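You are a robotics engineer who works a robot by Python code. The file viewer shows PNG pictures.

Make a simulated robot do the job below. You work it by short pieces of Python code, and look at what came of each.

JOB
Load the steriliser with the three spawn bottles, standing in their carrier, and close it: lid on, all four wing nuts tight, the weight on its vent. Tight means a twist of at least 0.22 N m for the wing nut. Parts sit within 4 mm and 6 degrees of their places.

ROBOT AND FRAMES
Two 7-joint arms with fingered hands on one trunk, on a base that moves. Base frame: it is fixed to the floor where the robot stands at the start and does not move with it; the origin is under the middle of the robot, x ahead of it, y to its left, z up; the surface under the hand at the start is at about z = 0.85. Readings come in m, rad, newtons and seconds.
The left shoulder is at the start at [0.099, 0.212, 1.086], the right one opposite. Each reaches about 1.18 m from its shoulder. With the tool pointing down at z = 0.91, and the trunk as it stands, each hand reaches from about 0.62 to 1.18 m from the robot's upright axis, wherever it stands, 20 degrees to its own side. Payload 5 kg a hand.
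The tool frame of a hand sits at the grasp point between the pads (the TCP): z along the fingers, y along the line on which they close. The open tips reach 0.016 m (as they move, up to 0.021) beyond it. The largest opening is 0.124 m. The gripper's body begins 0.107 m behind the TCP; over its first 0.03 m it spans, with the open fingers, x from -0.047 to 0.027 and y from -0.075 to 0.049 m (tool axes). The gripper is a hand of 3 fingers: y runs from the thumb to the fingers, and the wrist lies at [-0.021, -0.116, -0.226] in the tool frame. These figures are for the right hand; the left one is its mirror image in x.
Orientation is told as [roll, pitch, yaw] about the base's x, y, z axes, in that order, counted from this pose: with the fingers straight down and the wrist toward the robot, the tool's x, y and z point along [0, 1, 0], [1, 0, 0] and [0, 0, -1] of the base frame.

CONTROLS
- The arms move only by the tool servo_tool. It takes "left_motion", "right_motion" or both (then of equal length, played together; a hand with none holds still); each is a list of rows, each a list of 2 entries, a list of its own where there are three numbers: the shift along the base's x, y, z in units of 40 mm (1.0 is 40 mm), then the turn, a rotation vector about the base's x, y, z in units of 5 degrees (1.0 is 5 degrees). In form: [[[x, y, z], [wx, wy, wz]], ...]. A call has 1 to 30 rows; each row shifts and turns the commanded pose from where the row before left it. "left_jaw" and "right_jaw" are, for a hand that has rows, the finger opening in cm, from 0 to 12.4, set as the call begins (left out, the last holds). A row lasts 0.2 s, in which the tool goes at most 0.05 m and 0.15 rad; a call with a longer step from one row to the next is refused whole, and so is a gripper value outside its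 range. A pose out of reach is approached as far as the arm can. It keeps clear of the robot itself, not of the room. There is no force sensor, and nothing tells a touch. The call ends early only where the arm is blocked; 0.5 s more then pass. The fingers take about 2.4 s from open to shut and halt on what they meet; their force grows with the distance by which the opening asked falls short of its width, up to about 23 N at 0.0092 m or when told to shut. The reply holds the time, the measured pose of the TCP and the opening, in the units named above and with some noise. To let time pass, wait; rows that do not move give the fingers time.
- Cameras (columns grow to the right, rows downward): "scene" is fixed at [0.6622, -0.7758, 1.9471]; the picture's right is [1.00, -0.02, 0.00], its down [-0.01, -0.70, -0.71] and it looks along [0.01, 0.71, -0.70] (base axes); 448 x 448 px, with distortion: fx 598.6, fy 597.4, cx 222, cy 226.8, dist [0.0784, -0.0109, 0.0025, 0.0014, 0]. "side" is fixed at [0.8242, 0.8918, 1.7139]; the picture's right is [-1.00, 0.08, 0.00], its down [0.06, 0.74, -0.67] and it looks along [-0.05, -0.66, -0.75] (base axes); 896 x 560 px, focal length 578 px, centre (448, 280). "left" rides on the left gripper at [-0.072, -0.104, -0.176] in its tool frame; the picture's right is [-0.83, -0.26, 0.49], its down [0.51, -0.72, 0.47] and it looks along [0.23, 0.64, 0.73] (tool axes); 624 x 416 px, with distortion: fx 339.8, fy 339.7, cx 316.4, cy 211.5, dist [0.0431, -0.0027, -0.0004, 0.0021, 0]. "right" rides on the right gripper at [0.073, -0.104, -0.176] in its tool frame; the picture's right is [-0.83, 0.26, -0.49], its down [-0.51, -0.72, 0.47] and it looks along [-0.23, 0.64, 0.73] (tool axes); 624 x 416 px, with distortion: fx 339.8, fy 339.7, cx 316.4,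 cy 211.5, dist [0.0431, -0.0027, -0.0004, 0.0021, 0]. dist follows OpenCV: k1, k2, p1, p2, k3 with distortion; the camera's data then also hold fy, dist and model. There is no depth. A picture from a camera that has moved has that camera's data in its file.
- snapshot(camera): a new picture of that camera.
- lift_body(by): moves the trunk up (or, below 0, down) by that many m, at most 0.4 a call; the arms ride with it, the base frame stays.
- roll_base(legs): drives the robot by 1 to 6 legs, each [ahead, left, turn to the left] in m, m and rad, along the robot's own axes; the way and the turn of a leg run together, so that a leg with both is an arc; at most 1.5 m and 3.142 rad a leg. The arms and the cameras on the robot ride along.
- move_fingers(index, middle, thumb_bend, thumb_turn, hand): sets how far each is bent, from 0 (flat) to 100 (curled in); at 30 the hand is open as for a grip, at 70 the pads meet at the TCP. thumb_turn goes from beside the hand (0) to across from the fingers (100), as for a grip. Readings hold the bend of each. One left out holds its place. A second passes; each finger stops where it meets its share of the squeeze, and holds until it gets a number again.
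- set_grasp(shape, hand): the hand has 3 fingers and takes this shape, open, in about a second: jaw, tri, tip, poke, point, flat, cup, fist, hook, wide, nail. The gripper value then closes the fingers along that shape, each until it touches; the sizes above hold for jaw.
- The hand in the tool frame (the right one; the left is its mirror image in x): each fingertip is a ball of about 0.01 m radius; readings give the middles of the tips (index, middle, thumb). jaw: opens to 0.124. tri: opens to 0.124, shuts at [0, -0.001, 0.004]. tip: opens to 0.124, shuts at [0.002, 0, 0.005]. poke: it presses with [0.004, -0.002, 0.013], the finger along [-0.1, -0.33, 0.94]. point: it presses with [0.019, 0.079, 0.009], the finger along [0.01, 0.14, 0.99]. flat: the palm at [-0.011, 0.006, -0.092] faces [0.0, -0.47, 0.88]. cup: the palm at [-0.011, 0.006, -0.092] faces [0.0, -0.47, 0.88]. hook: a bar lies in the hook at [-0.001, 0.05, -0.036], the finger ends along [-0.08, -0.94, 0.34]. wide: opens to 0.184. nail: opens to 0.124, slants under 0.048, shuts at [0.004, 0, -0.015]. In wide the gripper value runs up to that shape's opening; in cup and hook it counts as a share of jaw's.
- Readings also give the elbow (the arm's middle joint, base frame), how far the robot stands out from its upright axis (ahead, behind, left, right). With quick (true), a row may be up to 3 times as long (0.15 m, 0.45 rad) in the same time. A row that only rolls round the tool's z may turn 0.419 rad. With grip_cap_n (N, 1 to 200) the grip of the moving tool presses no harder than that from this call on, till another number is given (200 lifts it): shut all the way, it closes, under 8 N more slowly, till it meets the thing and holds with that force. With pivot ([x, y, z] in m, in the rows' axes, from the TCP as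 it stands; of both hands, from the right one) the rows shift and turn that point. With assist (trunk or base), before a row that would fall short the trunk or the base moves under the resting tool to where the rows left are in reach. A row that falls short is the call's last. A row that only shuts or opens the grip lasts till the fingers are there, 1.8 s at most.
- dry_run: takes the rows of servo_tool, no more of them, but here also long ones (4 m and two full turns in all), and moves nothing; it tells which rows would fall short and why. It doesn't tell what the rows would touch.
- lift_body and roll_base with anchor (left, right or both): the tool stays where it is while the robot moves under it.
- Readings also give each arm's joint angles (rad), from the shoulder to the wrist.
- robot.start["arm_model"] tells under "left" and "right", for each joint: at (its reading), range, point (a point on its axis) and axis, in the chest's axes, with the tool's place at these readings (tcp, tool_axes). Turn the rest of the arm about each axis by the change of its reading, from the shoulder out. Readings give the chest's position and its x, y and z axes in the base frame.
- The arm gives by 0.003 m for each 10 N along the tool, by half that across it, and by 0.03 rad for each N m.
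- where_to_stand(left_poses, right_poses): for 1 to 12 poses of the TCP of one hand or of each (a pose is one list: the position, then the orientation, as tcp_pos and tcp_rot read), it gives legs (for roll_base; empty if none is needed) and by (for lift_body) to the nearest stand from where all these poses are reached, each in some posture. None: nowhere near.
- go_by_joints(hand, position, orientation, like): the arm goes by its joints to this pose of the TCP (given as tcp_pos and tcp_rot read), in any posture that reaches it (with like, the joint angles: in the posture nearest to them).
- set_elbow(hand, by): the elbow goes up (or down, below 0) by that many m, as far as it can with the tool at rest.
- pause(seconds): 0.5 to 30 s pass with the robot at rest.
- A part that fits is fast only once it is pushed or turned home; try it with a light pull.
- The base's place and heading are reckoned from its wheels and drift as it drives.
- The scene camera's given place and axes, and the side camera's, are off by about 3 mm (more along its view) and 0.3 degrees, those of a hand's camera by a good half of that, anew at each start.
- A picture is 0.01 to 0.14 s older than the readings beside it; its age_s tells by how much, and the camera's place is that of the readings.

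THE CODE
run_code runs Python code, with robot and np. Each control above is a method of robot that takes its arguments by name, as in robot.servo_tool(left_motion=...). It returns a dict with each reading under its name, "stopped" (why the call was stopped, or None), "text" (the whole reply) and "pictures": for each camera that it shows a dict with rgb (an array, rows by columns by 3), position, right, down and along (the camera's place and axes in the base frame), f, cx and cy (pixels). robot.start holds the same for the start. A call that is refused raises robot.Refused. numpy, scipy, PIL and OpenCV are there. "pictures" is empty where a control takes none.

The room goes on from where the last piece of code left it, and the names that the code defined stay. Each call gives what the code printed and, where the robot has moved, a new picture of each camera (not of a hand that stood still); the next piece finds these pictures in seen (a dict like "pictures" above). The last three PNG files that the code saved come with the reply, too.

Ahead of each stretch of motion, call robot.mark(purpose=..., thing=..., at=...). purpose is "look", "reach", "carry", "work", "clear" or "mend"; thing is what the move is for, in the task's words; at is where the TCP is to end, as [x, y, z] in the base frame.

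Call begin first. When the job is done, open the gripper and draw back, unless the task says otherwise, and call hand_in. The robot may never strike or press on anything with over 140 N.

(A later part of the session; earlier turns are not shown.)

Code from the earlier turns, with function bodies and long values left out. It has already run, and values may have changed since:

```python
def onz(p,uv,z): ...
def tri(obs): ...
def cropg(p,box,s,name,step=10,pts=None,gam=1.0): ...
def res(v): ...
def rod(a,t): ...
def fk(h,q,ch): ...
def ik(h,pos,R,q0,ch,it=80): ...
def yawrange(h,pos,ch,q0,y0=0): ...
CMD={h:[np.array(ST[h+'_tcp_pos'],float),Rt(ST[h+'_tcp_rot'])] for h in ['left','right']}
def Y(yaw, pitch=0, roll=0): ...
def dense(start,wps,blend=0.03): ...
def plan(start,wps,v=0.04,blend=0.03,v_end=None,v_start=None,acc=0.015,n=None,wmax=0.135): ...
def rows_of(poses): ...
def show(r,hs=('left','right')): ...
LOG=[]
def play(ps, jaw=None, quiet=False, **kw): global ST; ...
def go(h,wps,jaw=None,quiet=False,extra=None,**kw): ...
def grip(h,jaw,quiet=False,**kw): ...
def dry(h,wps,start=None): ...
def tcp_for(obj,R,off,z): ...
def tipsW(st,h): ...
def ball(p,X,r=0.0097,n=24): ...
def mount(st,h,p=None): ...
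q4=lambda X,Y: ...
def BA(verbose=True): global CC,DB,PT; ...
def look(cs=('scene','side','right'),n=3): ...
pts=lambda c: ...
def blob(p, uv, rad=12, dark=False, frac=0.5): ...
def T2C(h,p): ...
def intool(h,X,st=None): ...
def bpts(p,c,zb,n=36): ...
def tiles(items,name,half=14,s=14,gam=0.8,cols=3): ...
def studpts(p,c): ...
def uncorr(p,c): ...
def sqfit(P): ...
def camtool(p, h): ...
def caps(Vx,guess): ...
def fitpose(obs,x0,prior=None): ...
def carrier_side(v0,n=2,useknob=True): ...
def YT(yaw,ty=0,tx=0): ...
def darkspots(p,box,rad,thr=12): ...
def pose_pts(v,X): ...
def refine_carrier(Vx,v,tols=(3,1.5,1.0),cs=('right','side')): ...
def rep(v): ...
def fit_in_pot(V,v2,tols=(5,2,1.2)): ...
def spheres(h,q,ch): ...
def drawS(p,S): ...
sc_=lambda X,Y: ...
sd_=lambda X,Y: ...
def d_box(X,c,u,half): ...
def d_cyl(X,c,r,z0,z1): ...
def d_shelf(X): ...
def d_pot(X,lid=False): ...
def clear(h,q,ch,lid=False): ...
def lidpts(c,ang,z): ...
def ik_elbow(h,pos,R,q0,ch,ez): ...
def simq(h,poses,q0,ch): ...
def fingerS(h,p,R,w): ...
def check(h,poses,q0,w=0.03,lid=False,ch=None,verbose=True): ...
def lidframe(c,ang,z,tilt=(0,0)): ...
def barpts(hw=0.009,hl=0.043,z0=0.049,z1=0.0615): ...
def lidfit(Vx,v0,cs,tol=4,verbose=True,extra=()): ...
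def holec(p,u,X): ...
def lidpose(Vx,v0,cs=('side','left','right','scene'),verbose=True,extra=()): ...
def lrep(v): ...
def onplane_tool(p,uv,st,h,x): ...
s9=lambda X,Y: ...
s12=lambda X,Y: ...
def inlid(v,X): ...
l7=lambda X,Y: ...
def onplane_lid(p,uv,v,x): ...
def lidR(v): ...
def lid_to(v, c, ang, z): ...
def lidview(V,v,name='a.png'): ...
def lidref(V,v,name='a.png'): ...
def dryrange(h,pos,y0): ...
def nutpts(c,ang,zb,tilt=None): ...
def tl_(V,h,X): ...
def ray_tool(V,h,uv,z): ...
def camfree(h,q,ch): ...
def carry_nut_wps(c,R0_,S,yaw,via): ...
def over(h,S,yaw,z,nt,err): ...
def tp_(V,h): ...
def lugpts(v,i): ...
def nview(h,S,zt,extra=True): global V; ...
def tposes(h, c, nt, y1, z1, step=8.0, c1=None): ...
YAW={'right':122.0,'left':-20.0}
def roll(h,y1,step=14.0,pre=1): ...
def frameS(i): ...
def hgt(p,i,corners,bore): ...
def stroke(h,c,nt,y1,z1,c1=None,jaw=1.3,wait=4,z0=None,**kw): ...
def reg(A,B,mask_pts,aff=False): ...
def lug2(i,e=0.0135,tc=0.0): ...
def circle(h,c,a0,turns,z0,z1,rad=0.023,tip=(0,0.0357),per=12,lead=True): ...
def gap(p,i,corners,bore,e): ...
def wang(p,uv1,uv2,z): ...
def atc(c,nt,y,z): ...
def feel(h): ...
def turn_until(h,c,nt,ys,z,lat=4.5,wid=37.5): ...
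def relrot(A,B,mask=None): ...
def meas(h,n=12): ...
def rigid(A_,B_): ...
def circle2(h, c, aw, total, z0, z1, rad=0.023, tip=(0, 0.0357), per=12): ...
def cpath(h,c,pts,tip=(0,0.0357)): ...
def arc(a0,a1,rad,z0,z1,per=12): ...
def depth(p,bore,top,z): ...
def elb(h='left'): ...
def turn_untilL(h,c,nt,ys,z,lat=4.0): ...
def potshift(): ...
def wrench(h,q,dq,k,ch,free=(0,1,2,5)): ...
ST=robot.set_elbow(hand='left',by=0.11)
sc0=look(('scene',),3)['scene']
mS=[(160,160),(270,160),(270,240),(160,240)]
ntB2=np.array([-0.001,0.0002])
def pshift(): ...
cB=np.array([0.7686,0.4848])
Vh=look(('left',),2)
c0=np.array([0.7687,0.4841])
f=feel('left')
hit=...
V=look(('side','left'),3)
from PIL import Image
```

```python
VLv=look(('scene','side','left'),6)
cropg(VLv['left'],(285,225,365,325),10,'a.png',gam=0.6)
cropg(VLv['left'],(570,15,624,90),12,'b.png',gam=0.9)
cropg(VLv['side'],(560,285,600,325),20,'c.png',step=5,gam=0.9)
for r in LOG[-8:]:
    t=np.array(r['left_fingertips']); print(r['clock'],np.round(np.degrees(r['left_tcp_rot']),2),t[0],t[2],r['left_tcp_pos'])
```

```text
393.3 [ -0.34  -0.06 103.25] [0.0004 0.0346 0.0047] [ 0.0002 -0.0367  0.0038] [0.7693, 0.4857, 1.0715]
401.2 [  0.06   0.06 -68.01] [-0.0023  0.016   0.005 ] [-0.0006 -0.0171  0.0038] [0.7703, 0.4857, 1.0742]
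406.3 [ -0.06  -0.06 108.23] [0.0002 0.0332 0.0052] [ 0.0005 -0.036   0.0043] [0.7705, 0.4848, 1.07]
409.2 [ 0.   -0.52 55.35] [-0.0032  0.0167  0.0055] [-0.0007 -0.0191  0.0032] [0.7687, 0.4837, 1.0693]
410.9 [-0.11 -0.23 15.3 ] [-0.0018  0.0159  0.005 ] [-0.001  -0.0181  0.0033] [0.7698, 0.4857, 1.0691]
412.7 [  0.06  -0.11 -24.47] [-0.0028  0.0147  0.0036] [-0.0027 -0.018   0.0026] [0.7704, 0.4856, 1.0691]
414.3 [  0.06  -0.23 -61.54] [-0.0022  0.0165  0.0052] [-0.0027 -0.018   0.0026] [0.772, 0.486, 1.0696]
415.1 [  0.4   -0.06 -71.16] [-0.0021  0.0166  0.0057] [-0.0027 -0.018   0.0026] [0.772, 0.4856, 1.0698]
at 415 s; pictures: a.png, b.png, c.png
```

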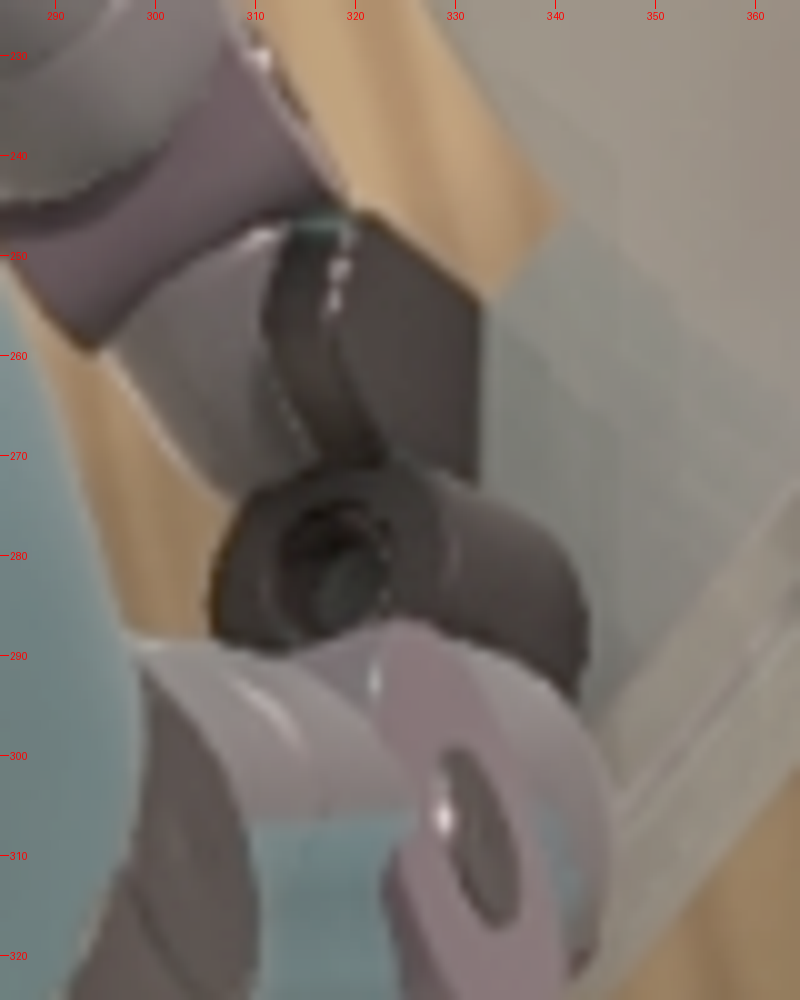

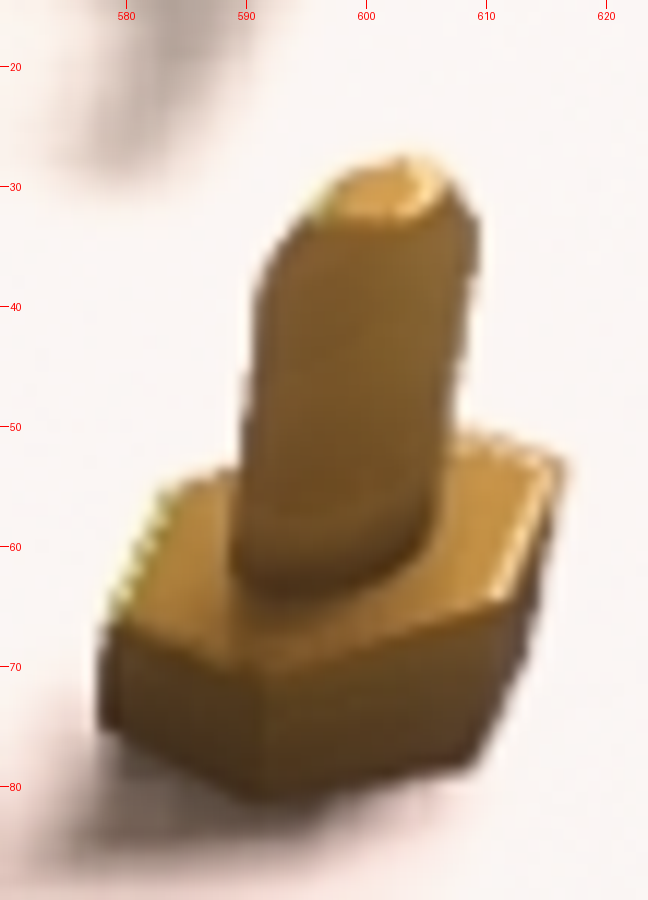

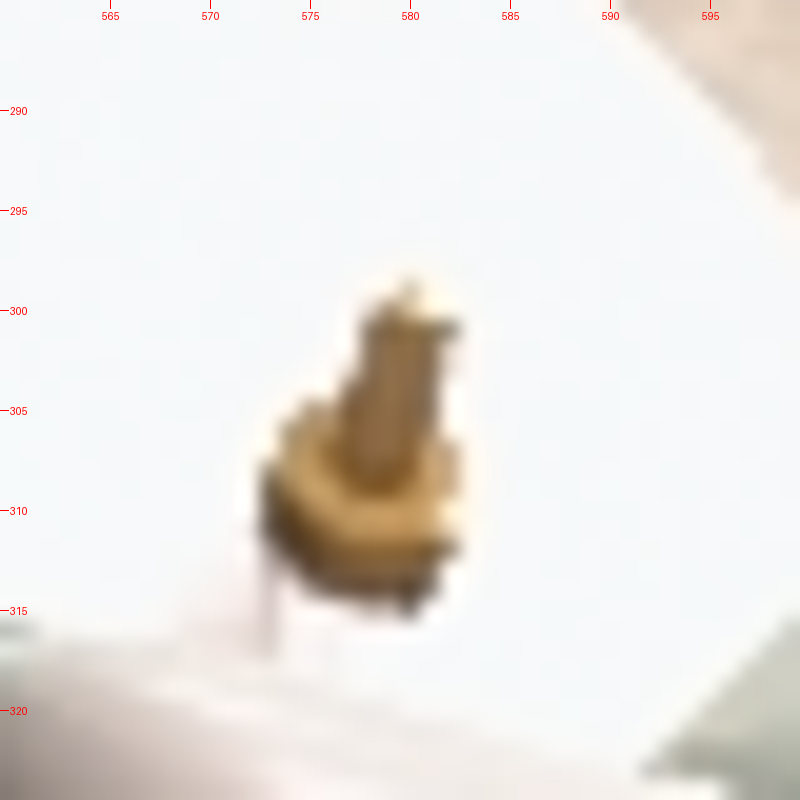

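```python
p=VLv['left']
hub=onz(p,(317.5,280.5),1.068); print('hub',hub)
for z in (1.074,1.077,1.08):
    w=onz(p,(316,246.8),z); d=w-hub; print(z,np.degrees(np.arctan2(d[1],d[0])),np.linalg.norm(d[:2]))
print(tri([(VLv['left'],(601.5,30.3)),(VLv['side'],(579.6,300.0))]))
print(tri([(VLv['left'],(597.2,58.5)),(VLv['side'],(578.3,307.3))]))
cropg(VLv['scene'],(175,135,197,157),30,'c.png',step=5,gam=0.9)
```

```text
hub [0.7698 0.4822 1.068 ]
1.074 -95.3824490007753 0.02022465790627088
1.077 -101.27333335725996 0.018788362986928885
1.08 -108.05359075528582 0.017581834266338928
(array([0.6   , 0.3874, 1.0877]), array([ 0. , -0. , -0.1, -0. ]))
(array([0.5988, 0.3839, 1.067 ]), array([ 0.3, -0. , -1. ,  0. ]))
at 415 s; pictures: c.png
```

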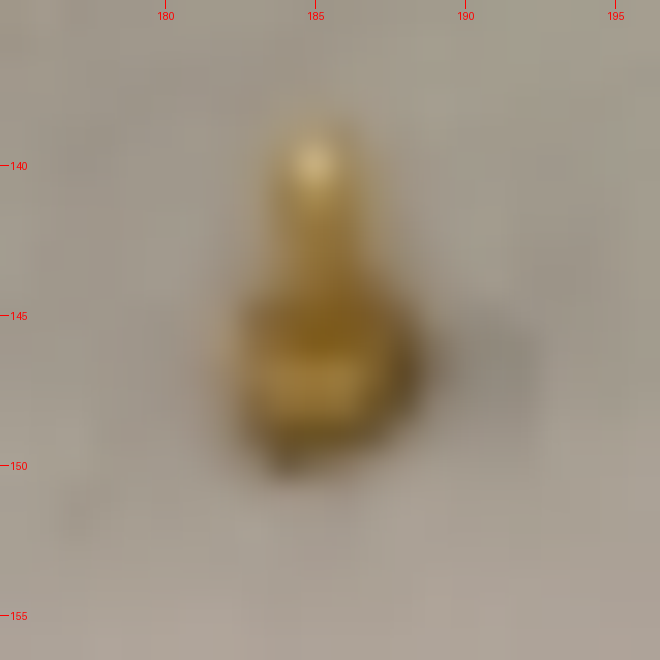

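```python
y0=YAW['left']; ps=roll('left',114,step=13); YAW['left']=y0
q=check('left',ps,np.array(ST['left_joint angles']),w=None,lid=True)
print(robot.dry_run(left_motion=rows_of(ps))['text'])
sc_b=VLv['scene']
```

```text
ok True pot (np.float64(0.026), 'hand13') shelf (np.float64(0.041), 'wrist0') end q [ 2.89  0.8  -2.23  1.42  1.6  -2.01  2.35] elbow [0.3855 0.5347 1.3002] rows 17
every row is in reach
left fingertips at the last pose, as now bent (base frame): [[0.765, 0.5, 1.065], [0.759, 0.477, 1.141], [0.779, 0.47, 1.067]]
at 415 s; pictures: scene, side
```

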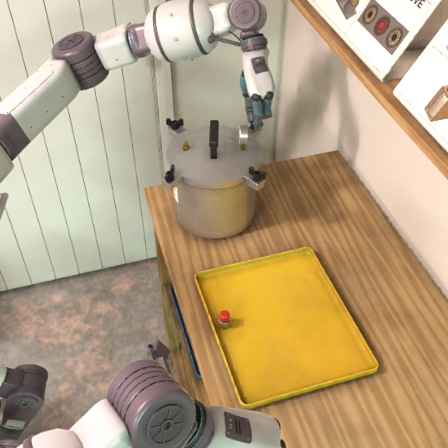

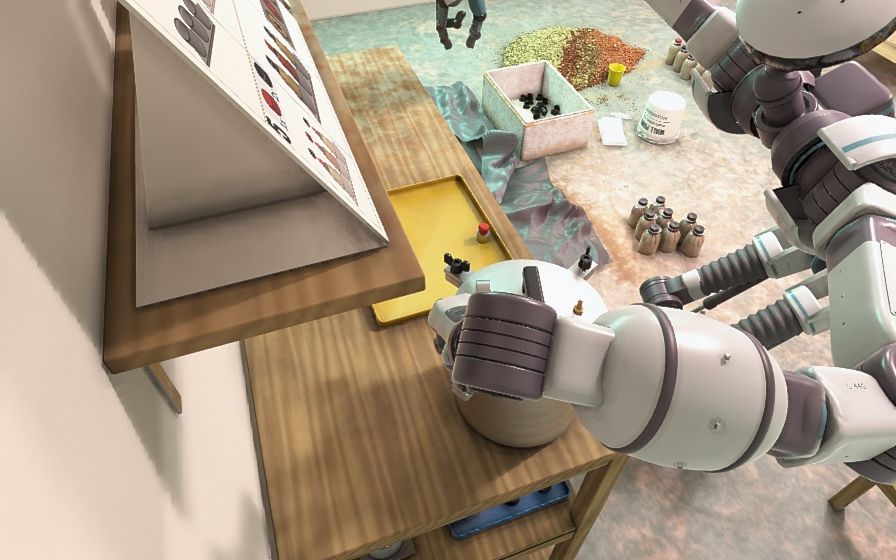

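```python
robot.mark(purpose='work',thing='wing nut',at=[0.769,0.485,1.0705])
r=play({'left':roll('left',114,step=13,pre=2)},{'left':5.0})
elb('left')
V=look(('side','left'),4)
cropg(V['left'],(275,225,375,325),9,'a.png',gam=0.6)
print(ST['left_fingertips'],ST['robot x, y, heading'])
```

```text
t 420.2 stopped None
left [0.7709, 0.4847, 1.0707] [ -0.23   0.23 114.25] w 0.0532 err mm [ 1.4 -0.6  0.2] q [2.878, 0.801, -2.224, 1.415, 1.599, -2.007, 2.356] elb [0.3874, 0.5349, 1.2979]
   tips [[0.0002, 0.0352, 0.0039], [0.0132, -0.0039, -0.0568], [-0.0003, -0.0358, 0.0018]] [53.0, 93.0, 53.0, 100.0]
arm-pot (np.float64(0.109), 'fore') arm-shelf (np.float64(0.041), 'wrist')
[[0.0002, 0.0352, 0.0039], [0.0132, -0.0039, -0.0568], [-0.0003, -0.0358, 0.0018]] [-0.0027, 0.003, 0.001]
at 420 s; pictures: scene, left, side, a.png
```

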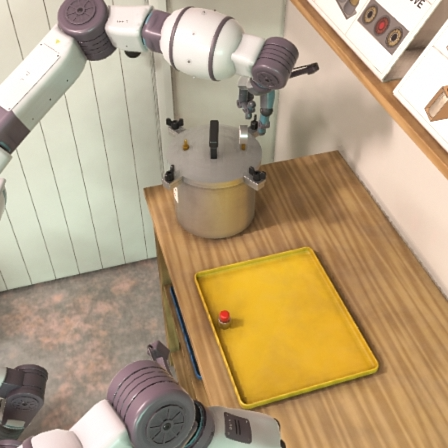

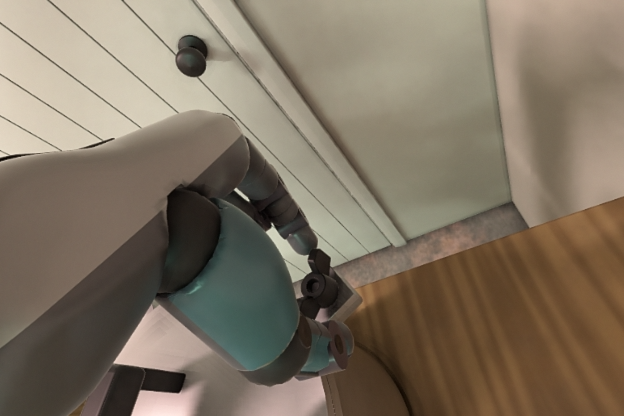

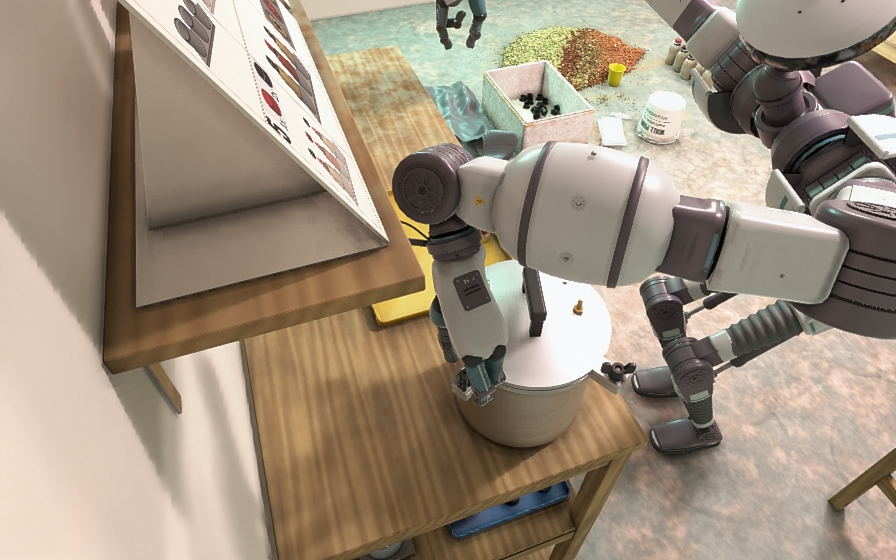

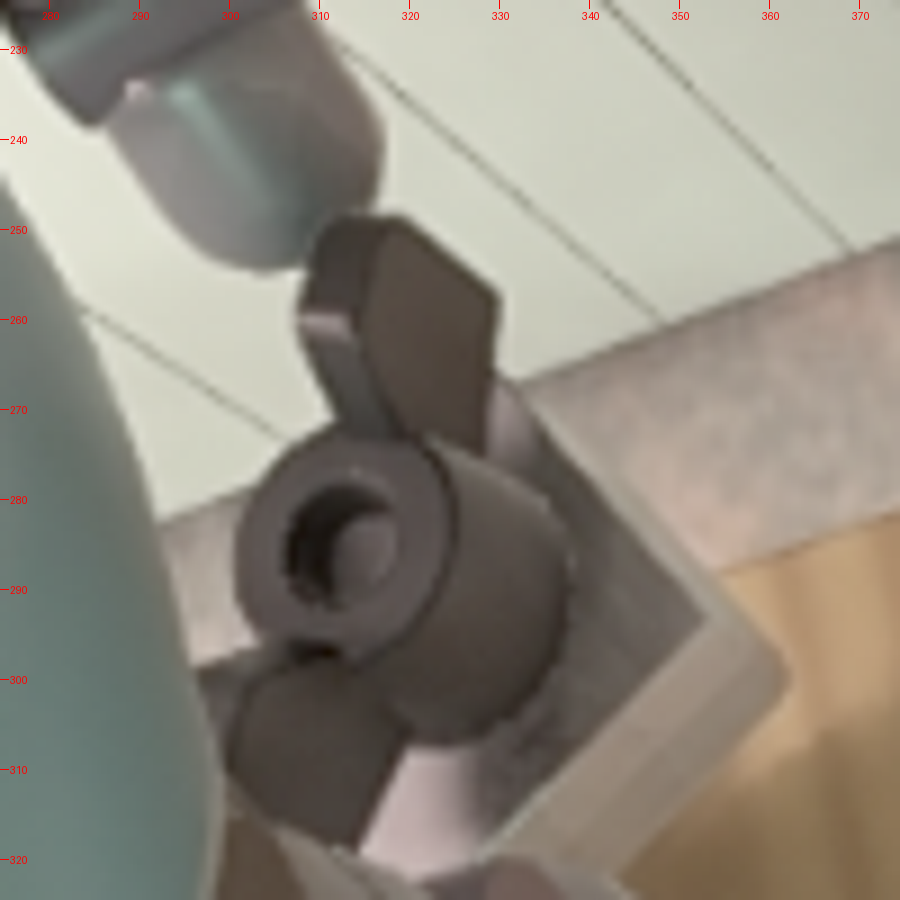

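```python
p=V['left']
hub=onz(p,(312.7,285.3),1.068); print('hub',hub, 'tool',ray_tool(V,'left',(312.7,285.3),0.0025))
for z in (1.074,1.077,1.08):
    w=onz(p,(315,249),z); d=w-hub; print(z,np.degrees(np.arctan2(d[1],d[0])),np.linalg.norm(d[:2]))
print(depth(p,(312.6,285.2),(316.8,287.5),1.068))
print(atc(cB,ntB2,114,1.0705)[0],CMD['left'][0])
VB114=V
```

```text
hub [0.7689 0.4839 1.068 ] tool [ 0.0021 -0.0001  0.0025]
1.074 83.21636331843992 0.02180226004908581
1.077 77.53204559112574 0.020640555937505682
1.08 71.24032335121674 0.01970474534839708
(np.float64(5.124100987947353), np.float64(0.2758136254281954))
[0.7678 0.4842 1.0705] [0.7695 0.4853 1.0705]
at 420 s; pictures: none, as the robot has not moved
```

```python
cB2=np.array([0.7679,0.4843]); ntT=np.array([-0.002,0.0002])
r=stroke('left',cB2,ntT,92,1.0705,jaw=1.2,wait=4,grip_cap_n=14)
print('lat %.1f span %.1f yawerr %.2f'%feel('left'))
V=look(('scene','left'),4)
cropg(V['left'],(275,225,375,325),9,'a.png',gam=0.6)
print(pshift())
```

```text
t 422.3 stopped None
left [0.7652, 0.4828, 1.0699] [ 0.06 -0.06 92.7 ] w 0.0206 err mm [-0.7 -1.2 -0.6] q [2.845, 0.918, -2.091, 1.578, 1.389, -1.941, 2.066] elb [0.3581, 0.5708, 1.271]
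   tips [[-0.0017, 0.0176, 0.0045], [0.0124, -0.0048, -0.069], [-0.0054, -0.0201, 0.0036]] [64.0, 100.0, 63.0, 99.0]
lat 3.7 span 37.7 yawerr 0.70
pot shift px [-0.0426  0.0766]
0.08765373945263058
at 422 s; pictures: scene, left, side, a.png
```

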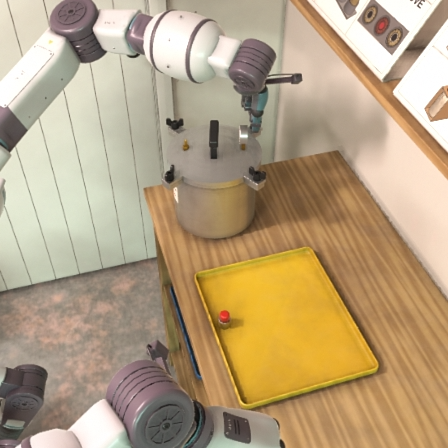

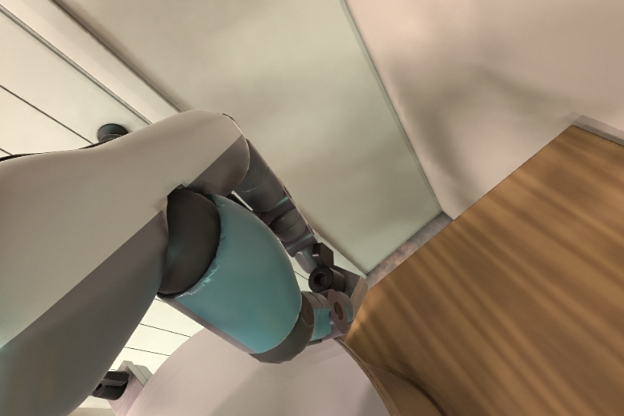

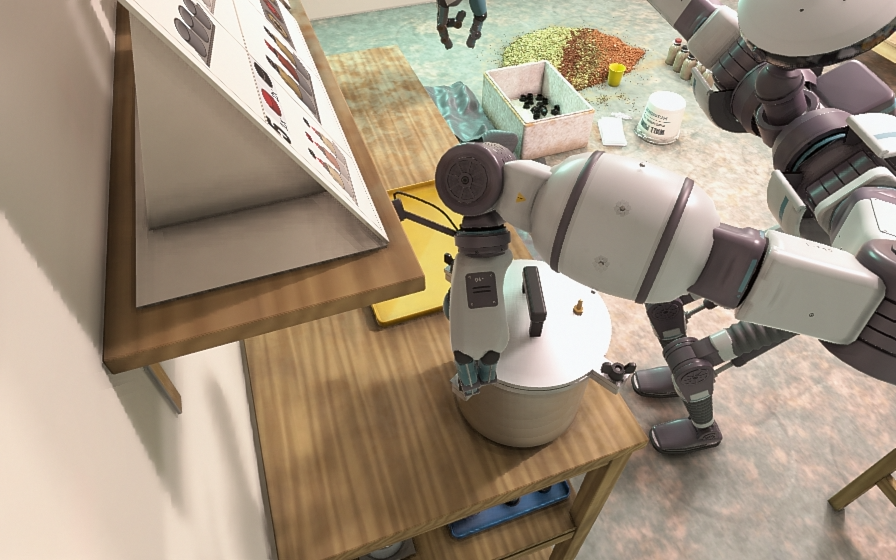

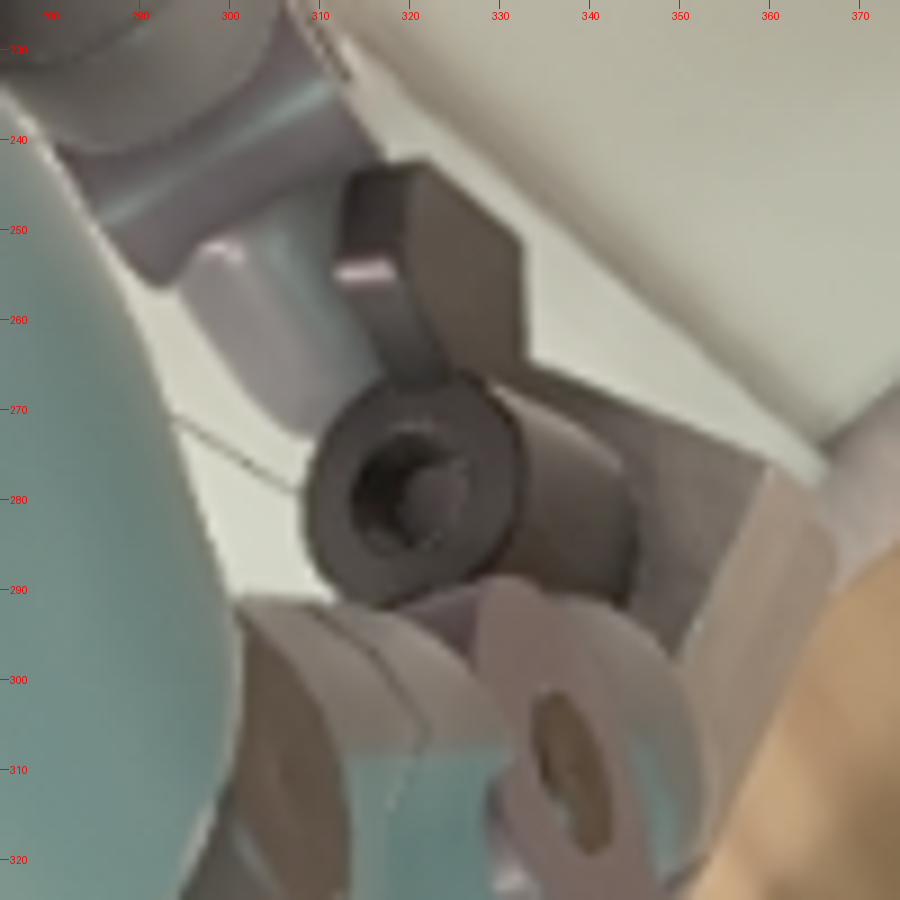

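```python
def wingB(V,hubuv,tipuv):
    p=V['left']; hub=onz(p,hubuv,1.068); w=onz(p,tipuv,1.077); d=w-hub; return hub, np.degrees(np.arctan2(d[1],d[0])),np.linalg.norm(d[:2])
print(wingB(V,(320.3,279),(317.5,243.3)))
r=play({'left':tposes('left',cB2,ntT,78,1.0705,step=8.3)})
print('lat %.1f span %.1f yawerr %.2f'%feel('left'))
V=look(('scene','left'),4)
cropg(V['left'],(275,225,375,325),9,'a.png',gam=0.6)
print(pshift())
```

```text
(array([0.7686, 0.4839, 1.068 ]), np.float64(66.34896450032385), np.float64(0.020367492194553416))
t 423.3 stopped None
left [0.7647, 0.4836, 1.0704] [ 0.06 -0.34 79.07] w 0.0215 err mm [-1.2 -0.9 -0.1] q [2.831, 0.99, -2.021, 1.656, 1.29, -1.869, 1.862] elb [0.3398, 0.593, 1.2535]
   tips [[-0.0029, 0.0192, 0.0049], [0.0126, -0.0035, -0.0707], [-0.0072, -0.0204, 0.0025]] [64.0, 100.0, 64.0, 99.0]
lat 4.3 span 39.6 yawerr 1.07
pot shift px [-0.0264  0.0645]
0.06970374053965643
at 423 s; pictures: scene, left, side, a.png
```

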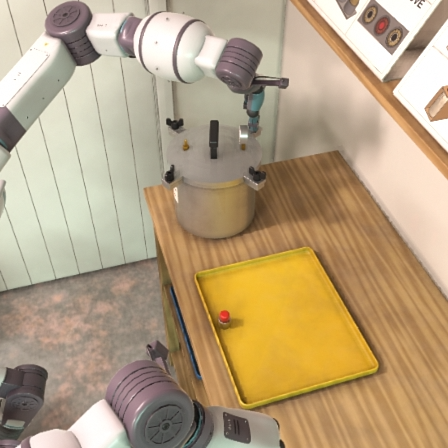

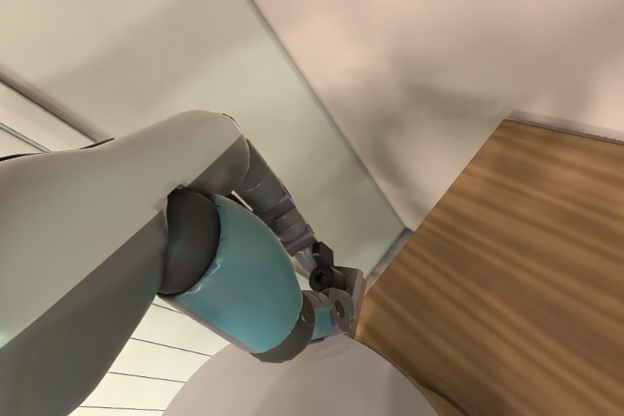

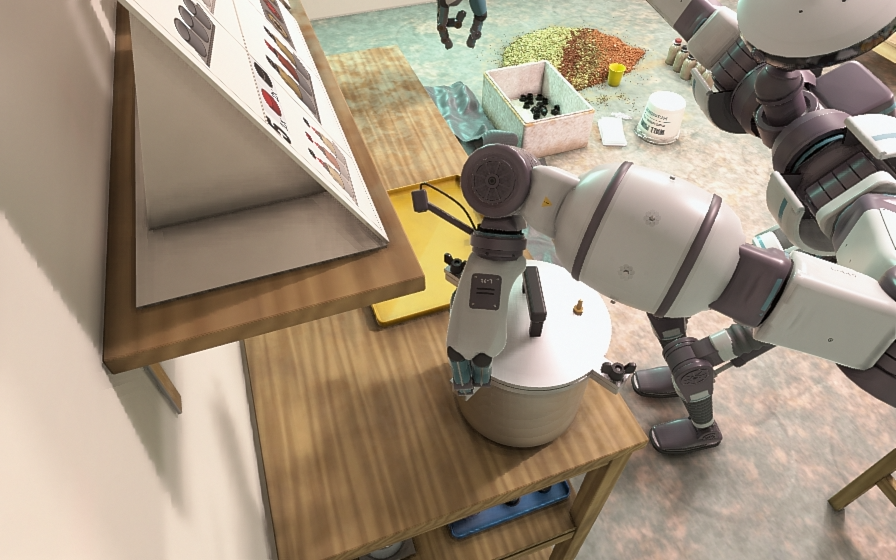

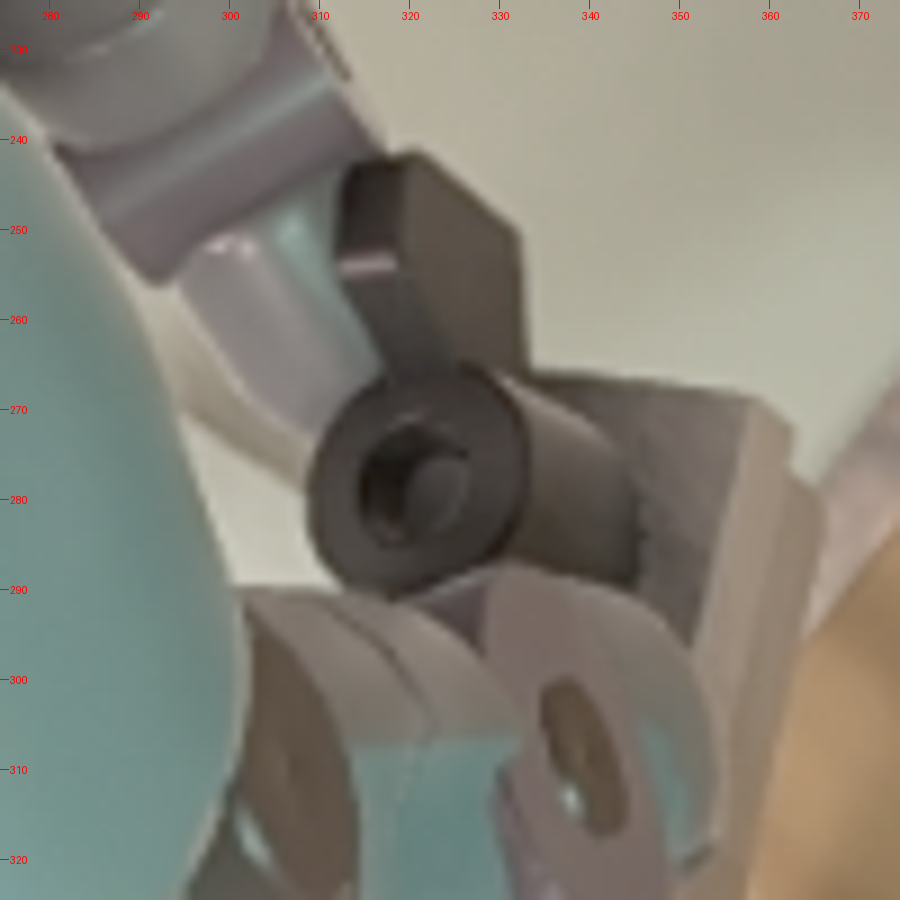

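```python
print(wingB(V,(321,278),(317,242.3)))
r=play({'left':tposes('left',cB2,ntT,64,1.0705,step=8.3)},grip_cap_n=16)
print('lat %.1f span %.1f yawerr %.2f'%feel('left'))
V=look(('scene','left'),4)
cropg(V['left'],(275,225,375,325),9,'a.png',gam=0.6)
print(pshift())
```

```text
(array([0.7685, 0.4842, 1.068 ]), np.float64(55.251937311629675), np.float64(0.02050946868673068))
t 424.3 stopped None
left [0.7657, 0.4849, 1.0697] [ 0.11 -0.11 65.2 ] w 0.0197 err mm [-0.3 -0.1 -0.8] q [2.77, 1.065, -1.906, 1.714, 1.21, -1.794, 1.642] elb [0.3228, 0.6157, 1.2261]
   tips [[-0.0029, 0.0192, 0.0049], [0.0126, -0.0035, -0.0707], [-0.0108, -0.0189, 0.003]] [63.0, 100.0, 64.0, 98.0]
lat 7.9 span 38.1 yawerr 1.20
pot shift px [-0.0187 -0.0373]
0.041737012067638066
at 424 s; pictures: scene, left, side, a.png
```

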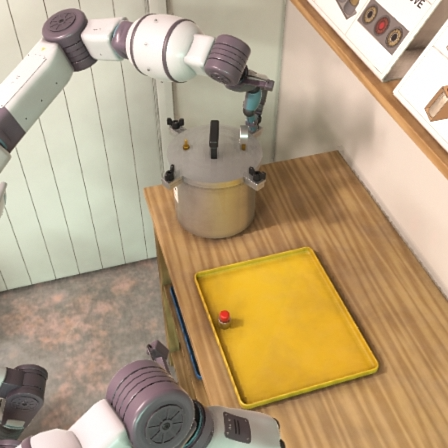

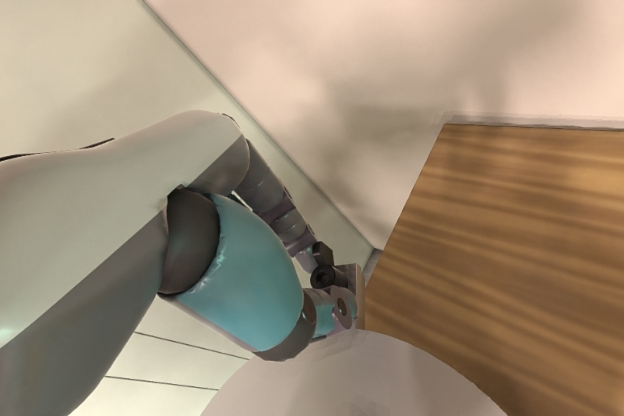

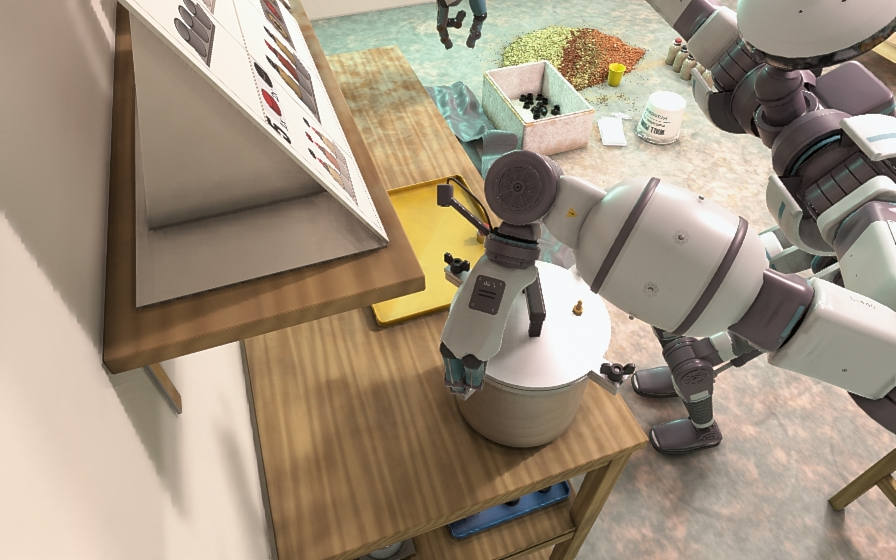

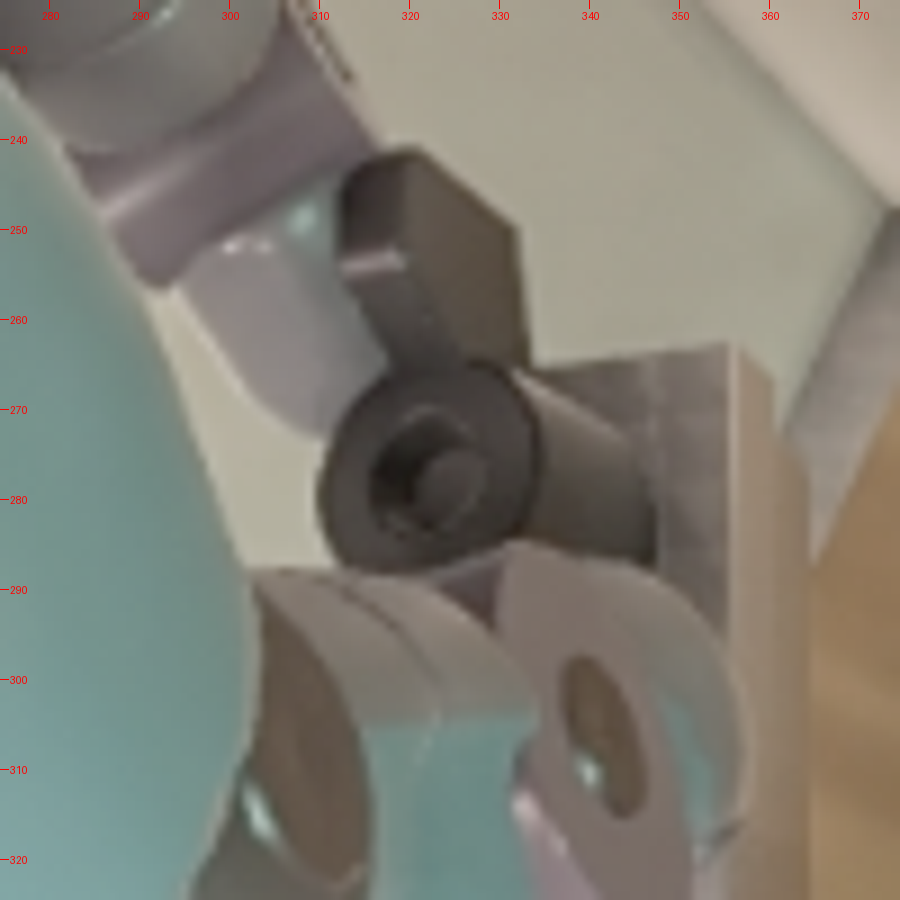

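```python
print(wingB(V,(322,277),(317,242)))
r=play({'left':tposes('left',cB2,ntT,52,1.0705,step=8.3)})
print('lat %.1f span %.1f yawerr %.2f'%feel('left'))
V=look(('scene','side','left'),4)
cropg(V['left'],(275,225,375,325),9,'a.png',gam=0.6)
print(pshift())
a=cropg(VB114['side'],(560,285,650,400),6,'tmp.jpg'); b=cropg(V['side'],(560,285,650,400),6,'tmp.jpg')
im=Image.new('RGB',(a.width*2,a.height)); im.paste(a,(0,0)); im.paste(b,(a.width,0)); im.save('b.png')
```

```text
(array([0.7705, 0.4834, 1.068 ]), np.float64(43.62482497977212), np.float64(0.020214051950614174))
t 425.2 stopped None
left [0.7667, 0.4862, 1.0706] [ 0.06 -0.11 53.06] w 0.0195 err mm [0.5 0.8 0.1] q [2.742, 1.124, -1.841, 1.751, 1.183, -1.698, 1.442] elb [0.3063, 0.6241, 1.2084]
   tips [[-0.0029, 0.0192, 0.0049], [0.0126, -0.0035, -0.0707], [-0.0113, -0.0184, 0.0034]] [63.0, 100.0, 64.0, 97.0]
lat 8.4 span 37.6 yawerr 1.06
pot shift px [-0.0568 -0.1001]
0.1150641236052332
at 425 s; pictures: scene, left, side, a.png, b.png
```

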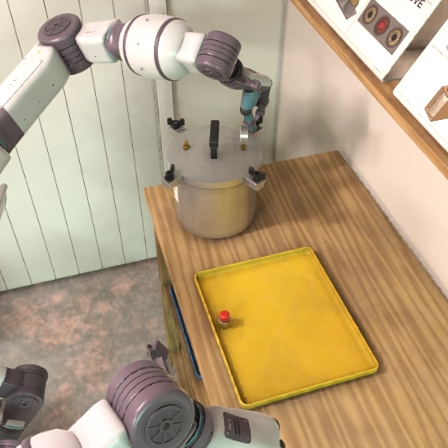

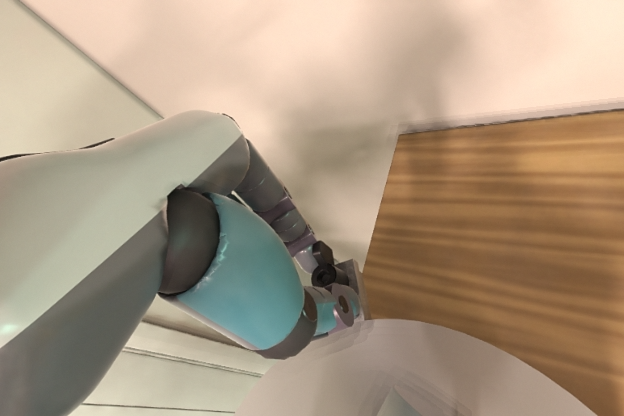

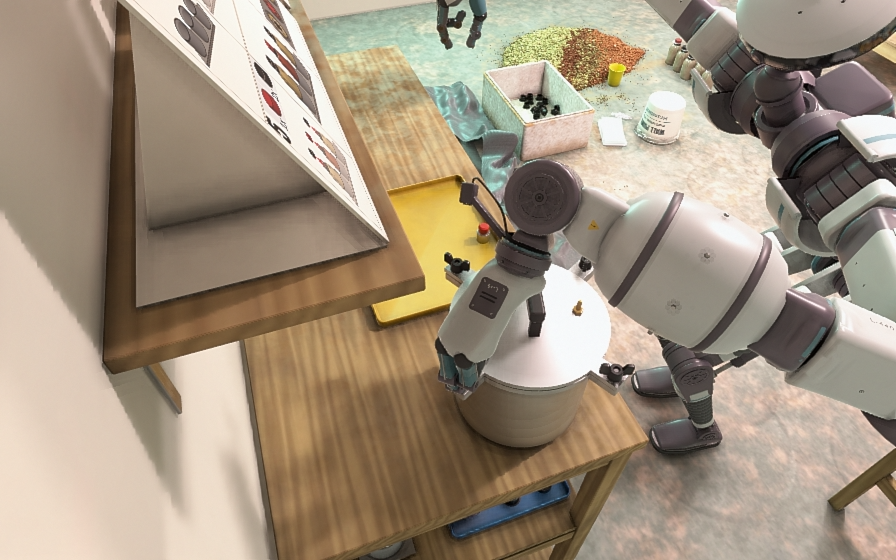

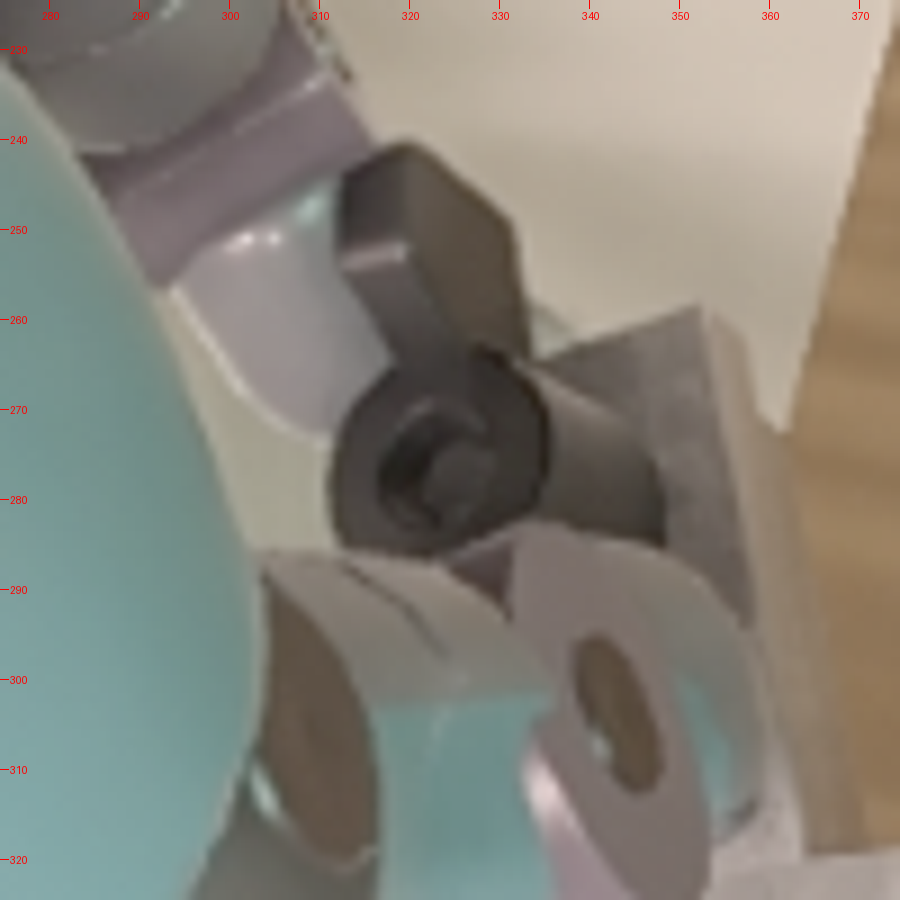

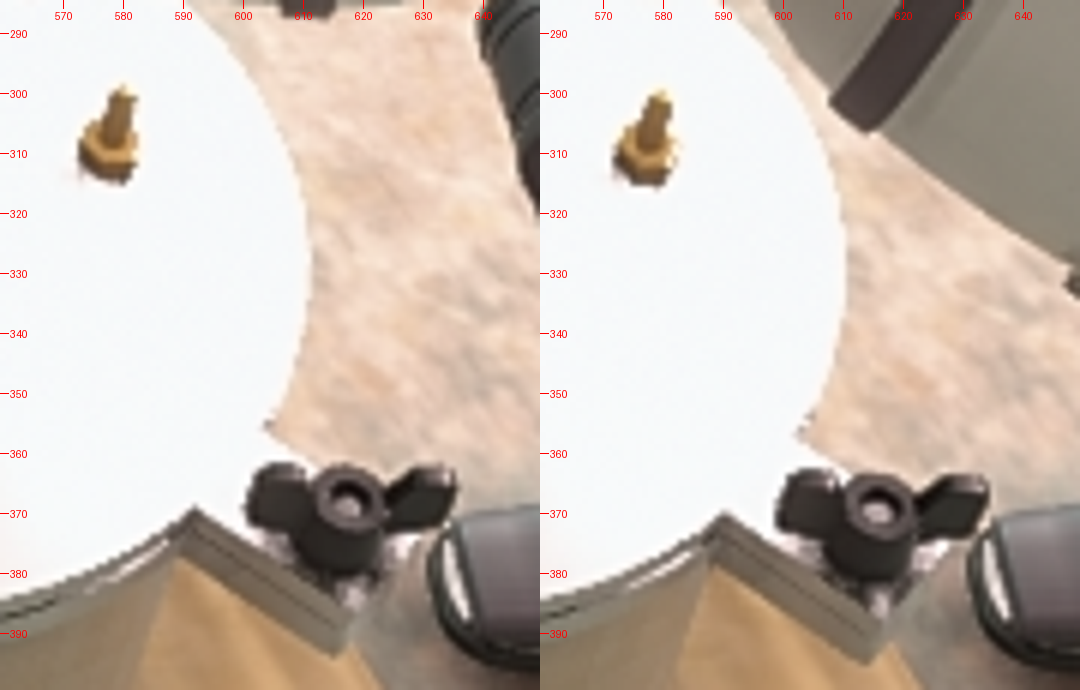

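```python
print(wingB(V,(323,276),(317,241.5)), ray_tool(V,'left',(323,276),0.0025))
ntT2=np.array([-0.0045,0.0002]); 
ps=[CMD['left']]+[atc(cB2,ntT+(ntT2-ntT)*f,52-12*g,1.0705) for f,g in ((0.6,0.25),(1,0.75),(1,1))]
YAW['left']=40
r=play({'left':ps})
print('lat %.1f span %.1f yawerr %.2f'%feel('left'))
V=look(('scene','side','left'),4)
cropg(V['left'],(275,225,375,325),9,'a.png',gam=0.6)
a=cropg(VB114['side'],(560,285,650,400),6,'tmp.jpg'); b=cropg(V['side'],(560,285,650,400),6,'tmp.jpg')
im=Image.new('RGB',(a.width*2,a.height)); im.paste(a,(0,0)); im.paste(b,(a.width,0)); im.save('b.png')
```

```text
(array([0.7727, 0.4847, 1.068 ]), np.float64(33.30560845703877), np.float64(0.020013889969756293)) [-0.0064  0.0022  0.0025]
t 426.1 stopped None
left [0.766, 0.4857, 1.0708] [ 0.34 -0.23 41.31] w 0.0188 err mm [ 1.1 -1.9  0.3] q [2.651, 1.18, -1.721, 1.772, 1.169, -1.616, 1.232] elb [0.2919, 0.6404, 1.1874]
   tips [[-0.0029, 0.0192, 0.0049], [0.0126, -0.0035, -0.0707], [-0.0133, -0.0178, 0.0031]] [63.0, 100.0, 65.0, 96.0]
lat 10.4 span 37.0 yawerr 1.31
at 426 s; pictures: scene, left, side, a.png, b.png
```

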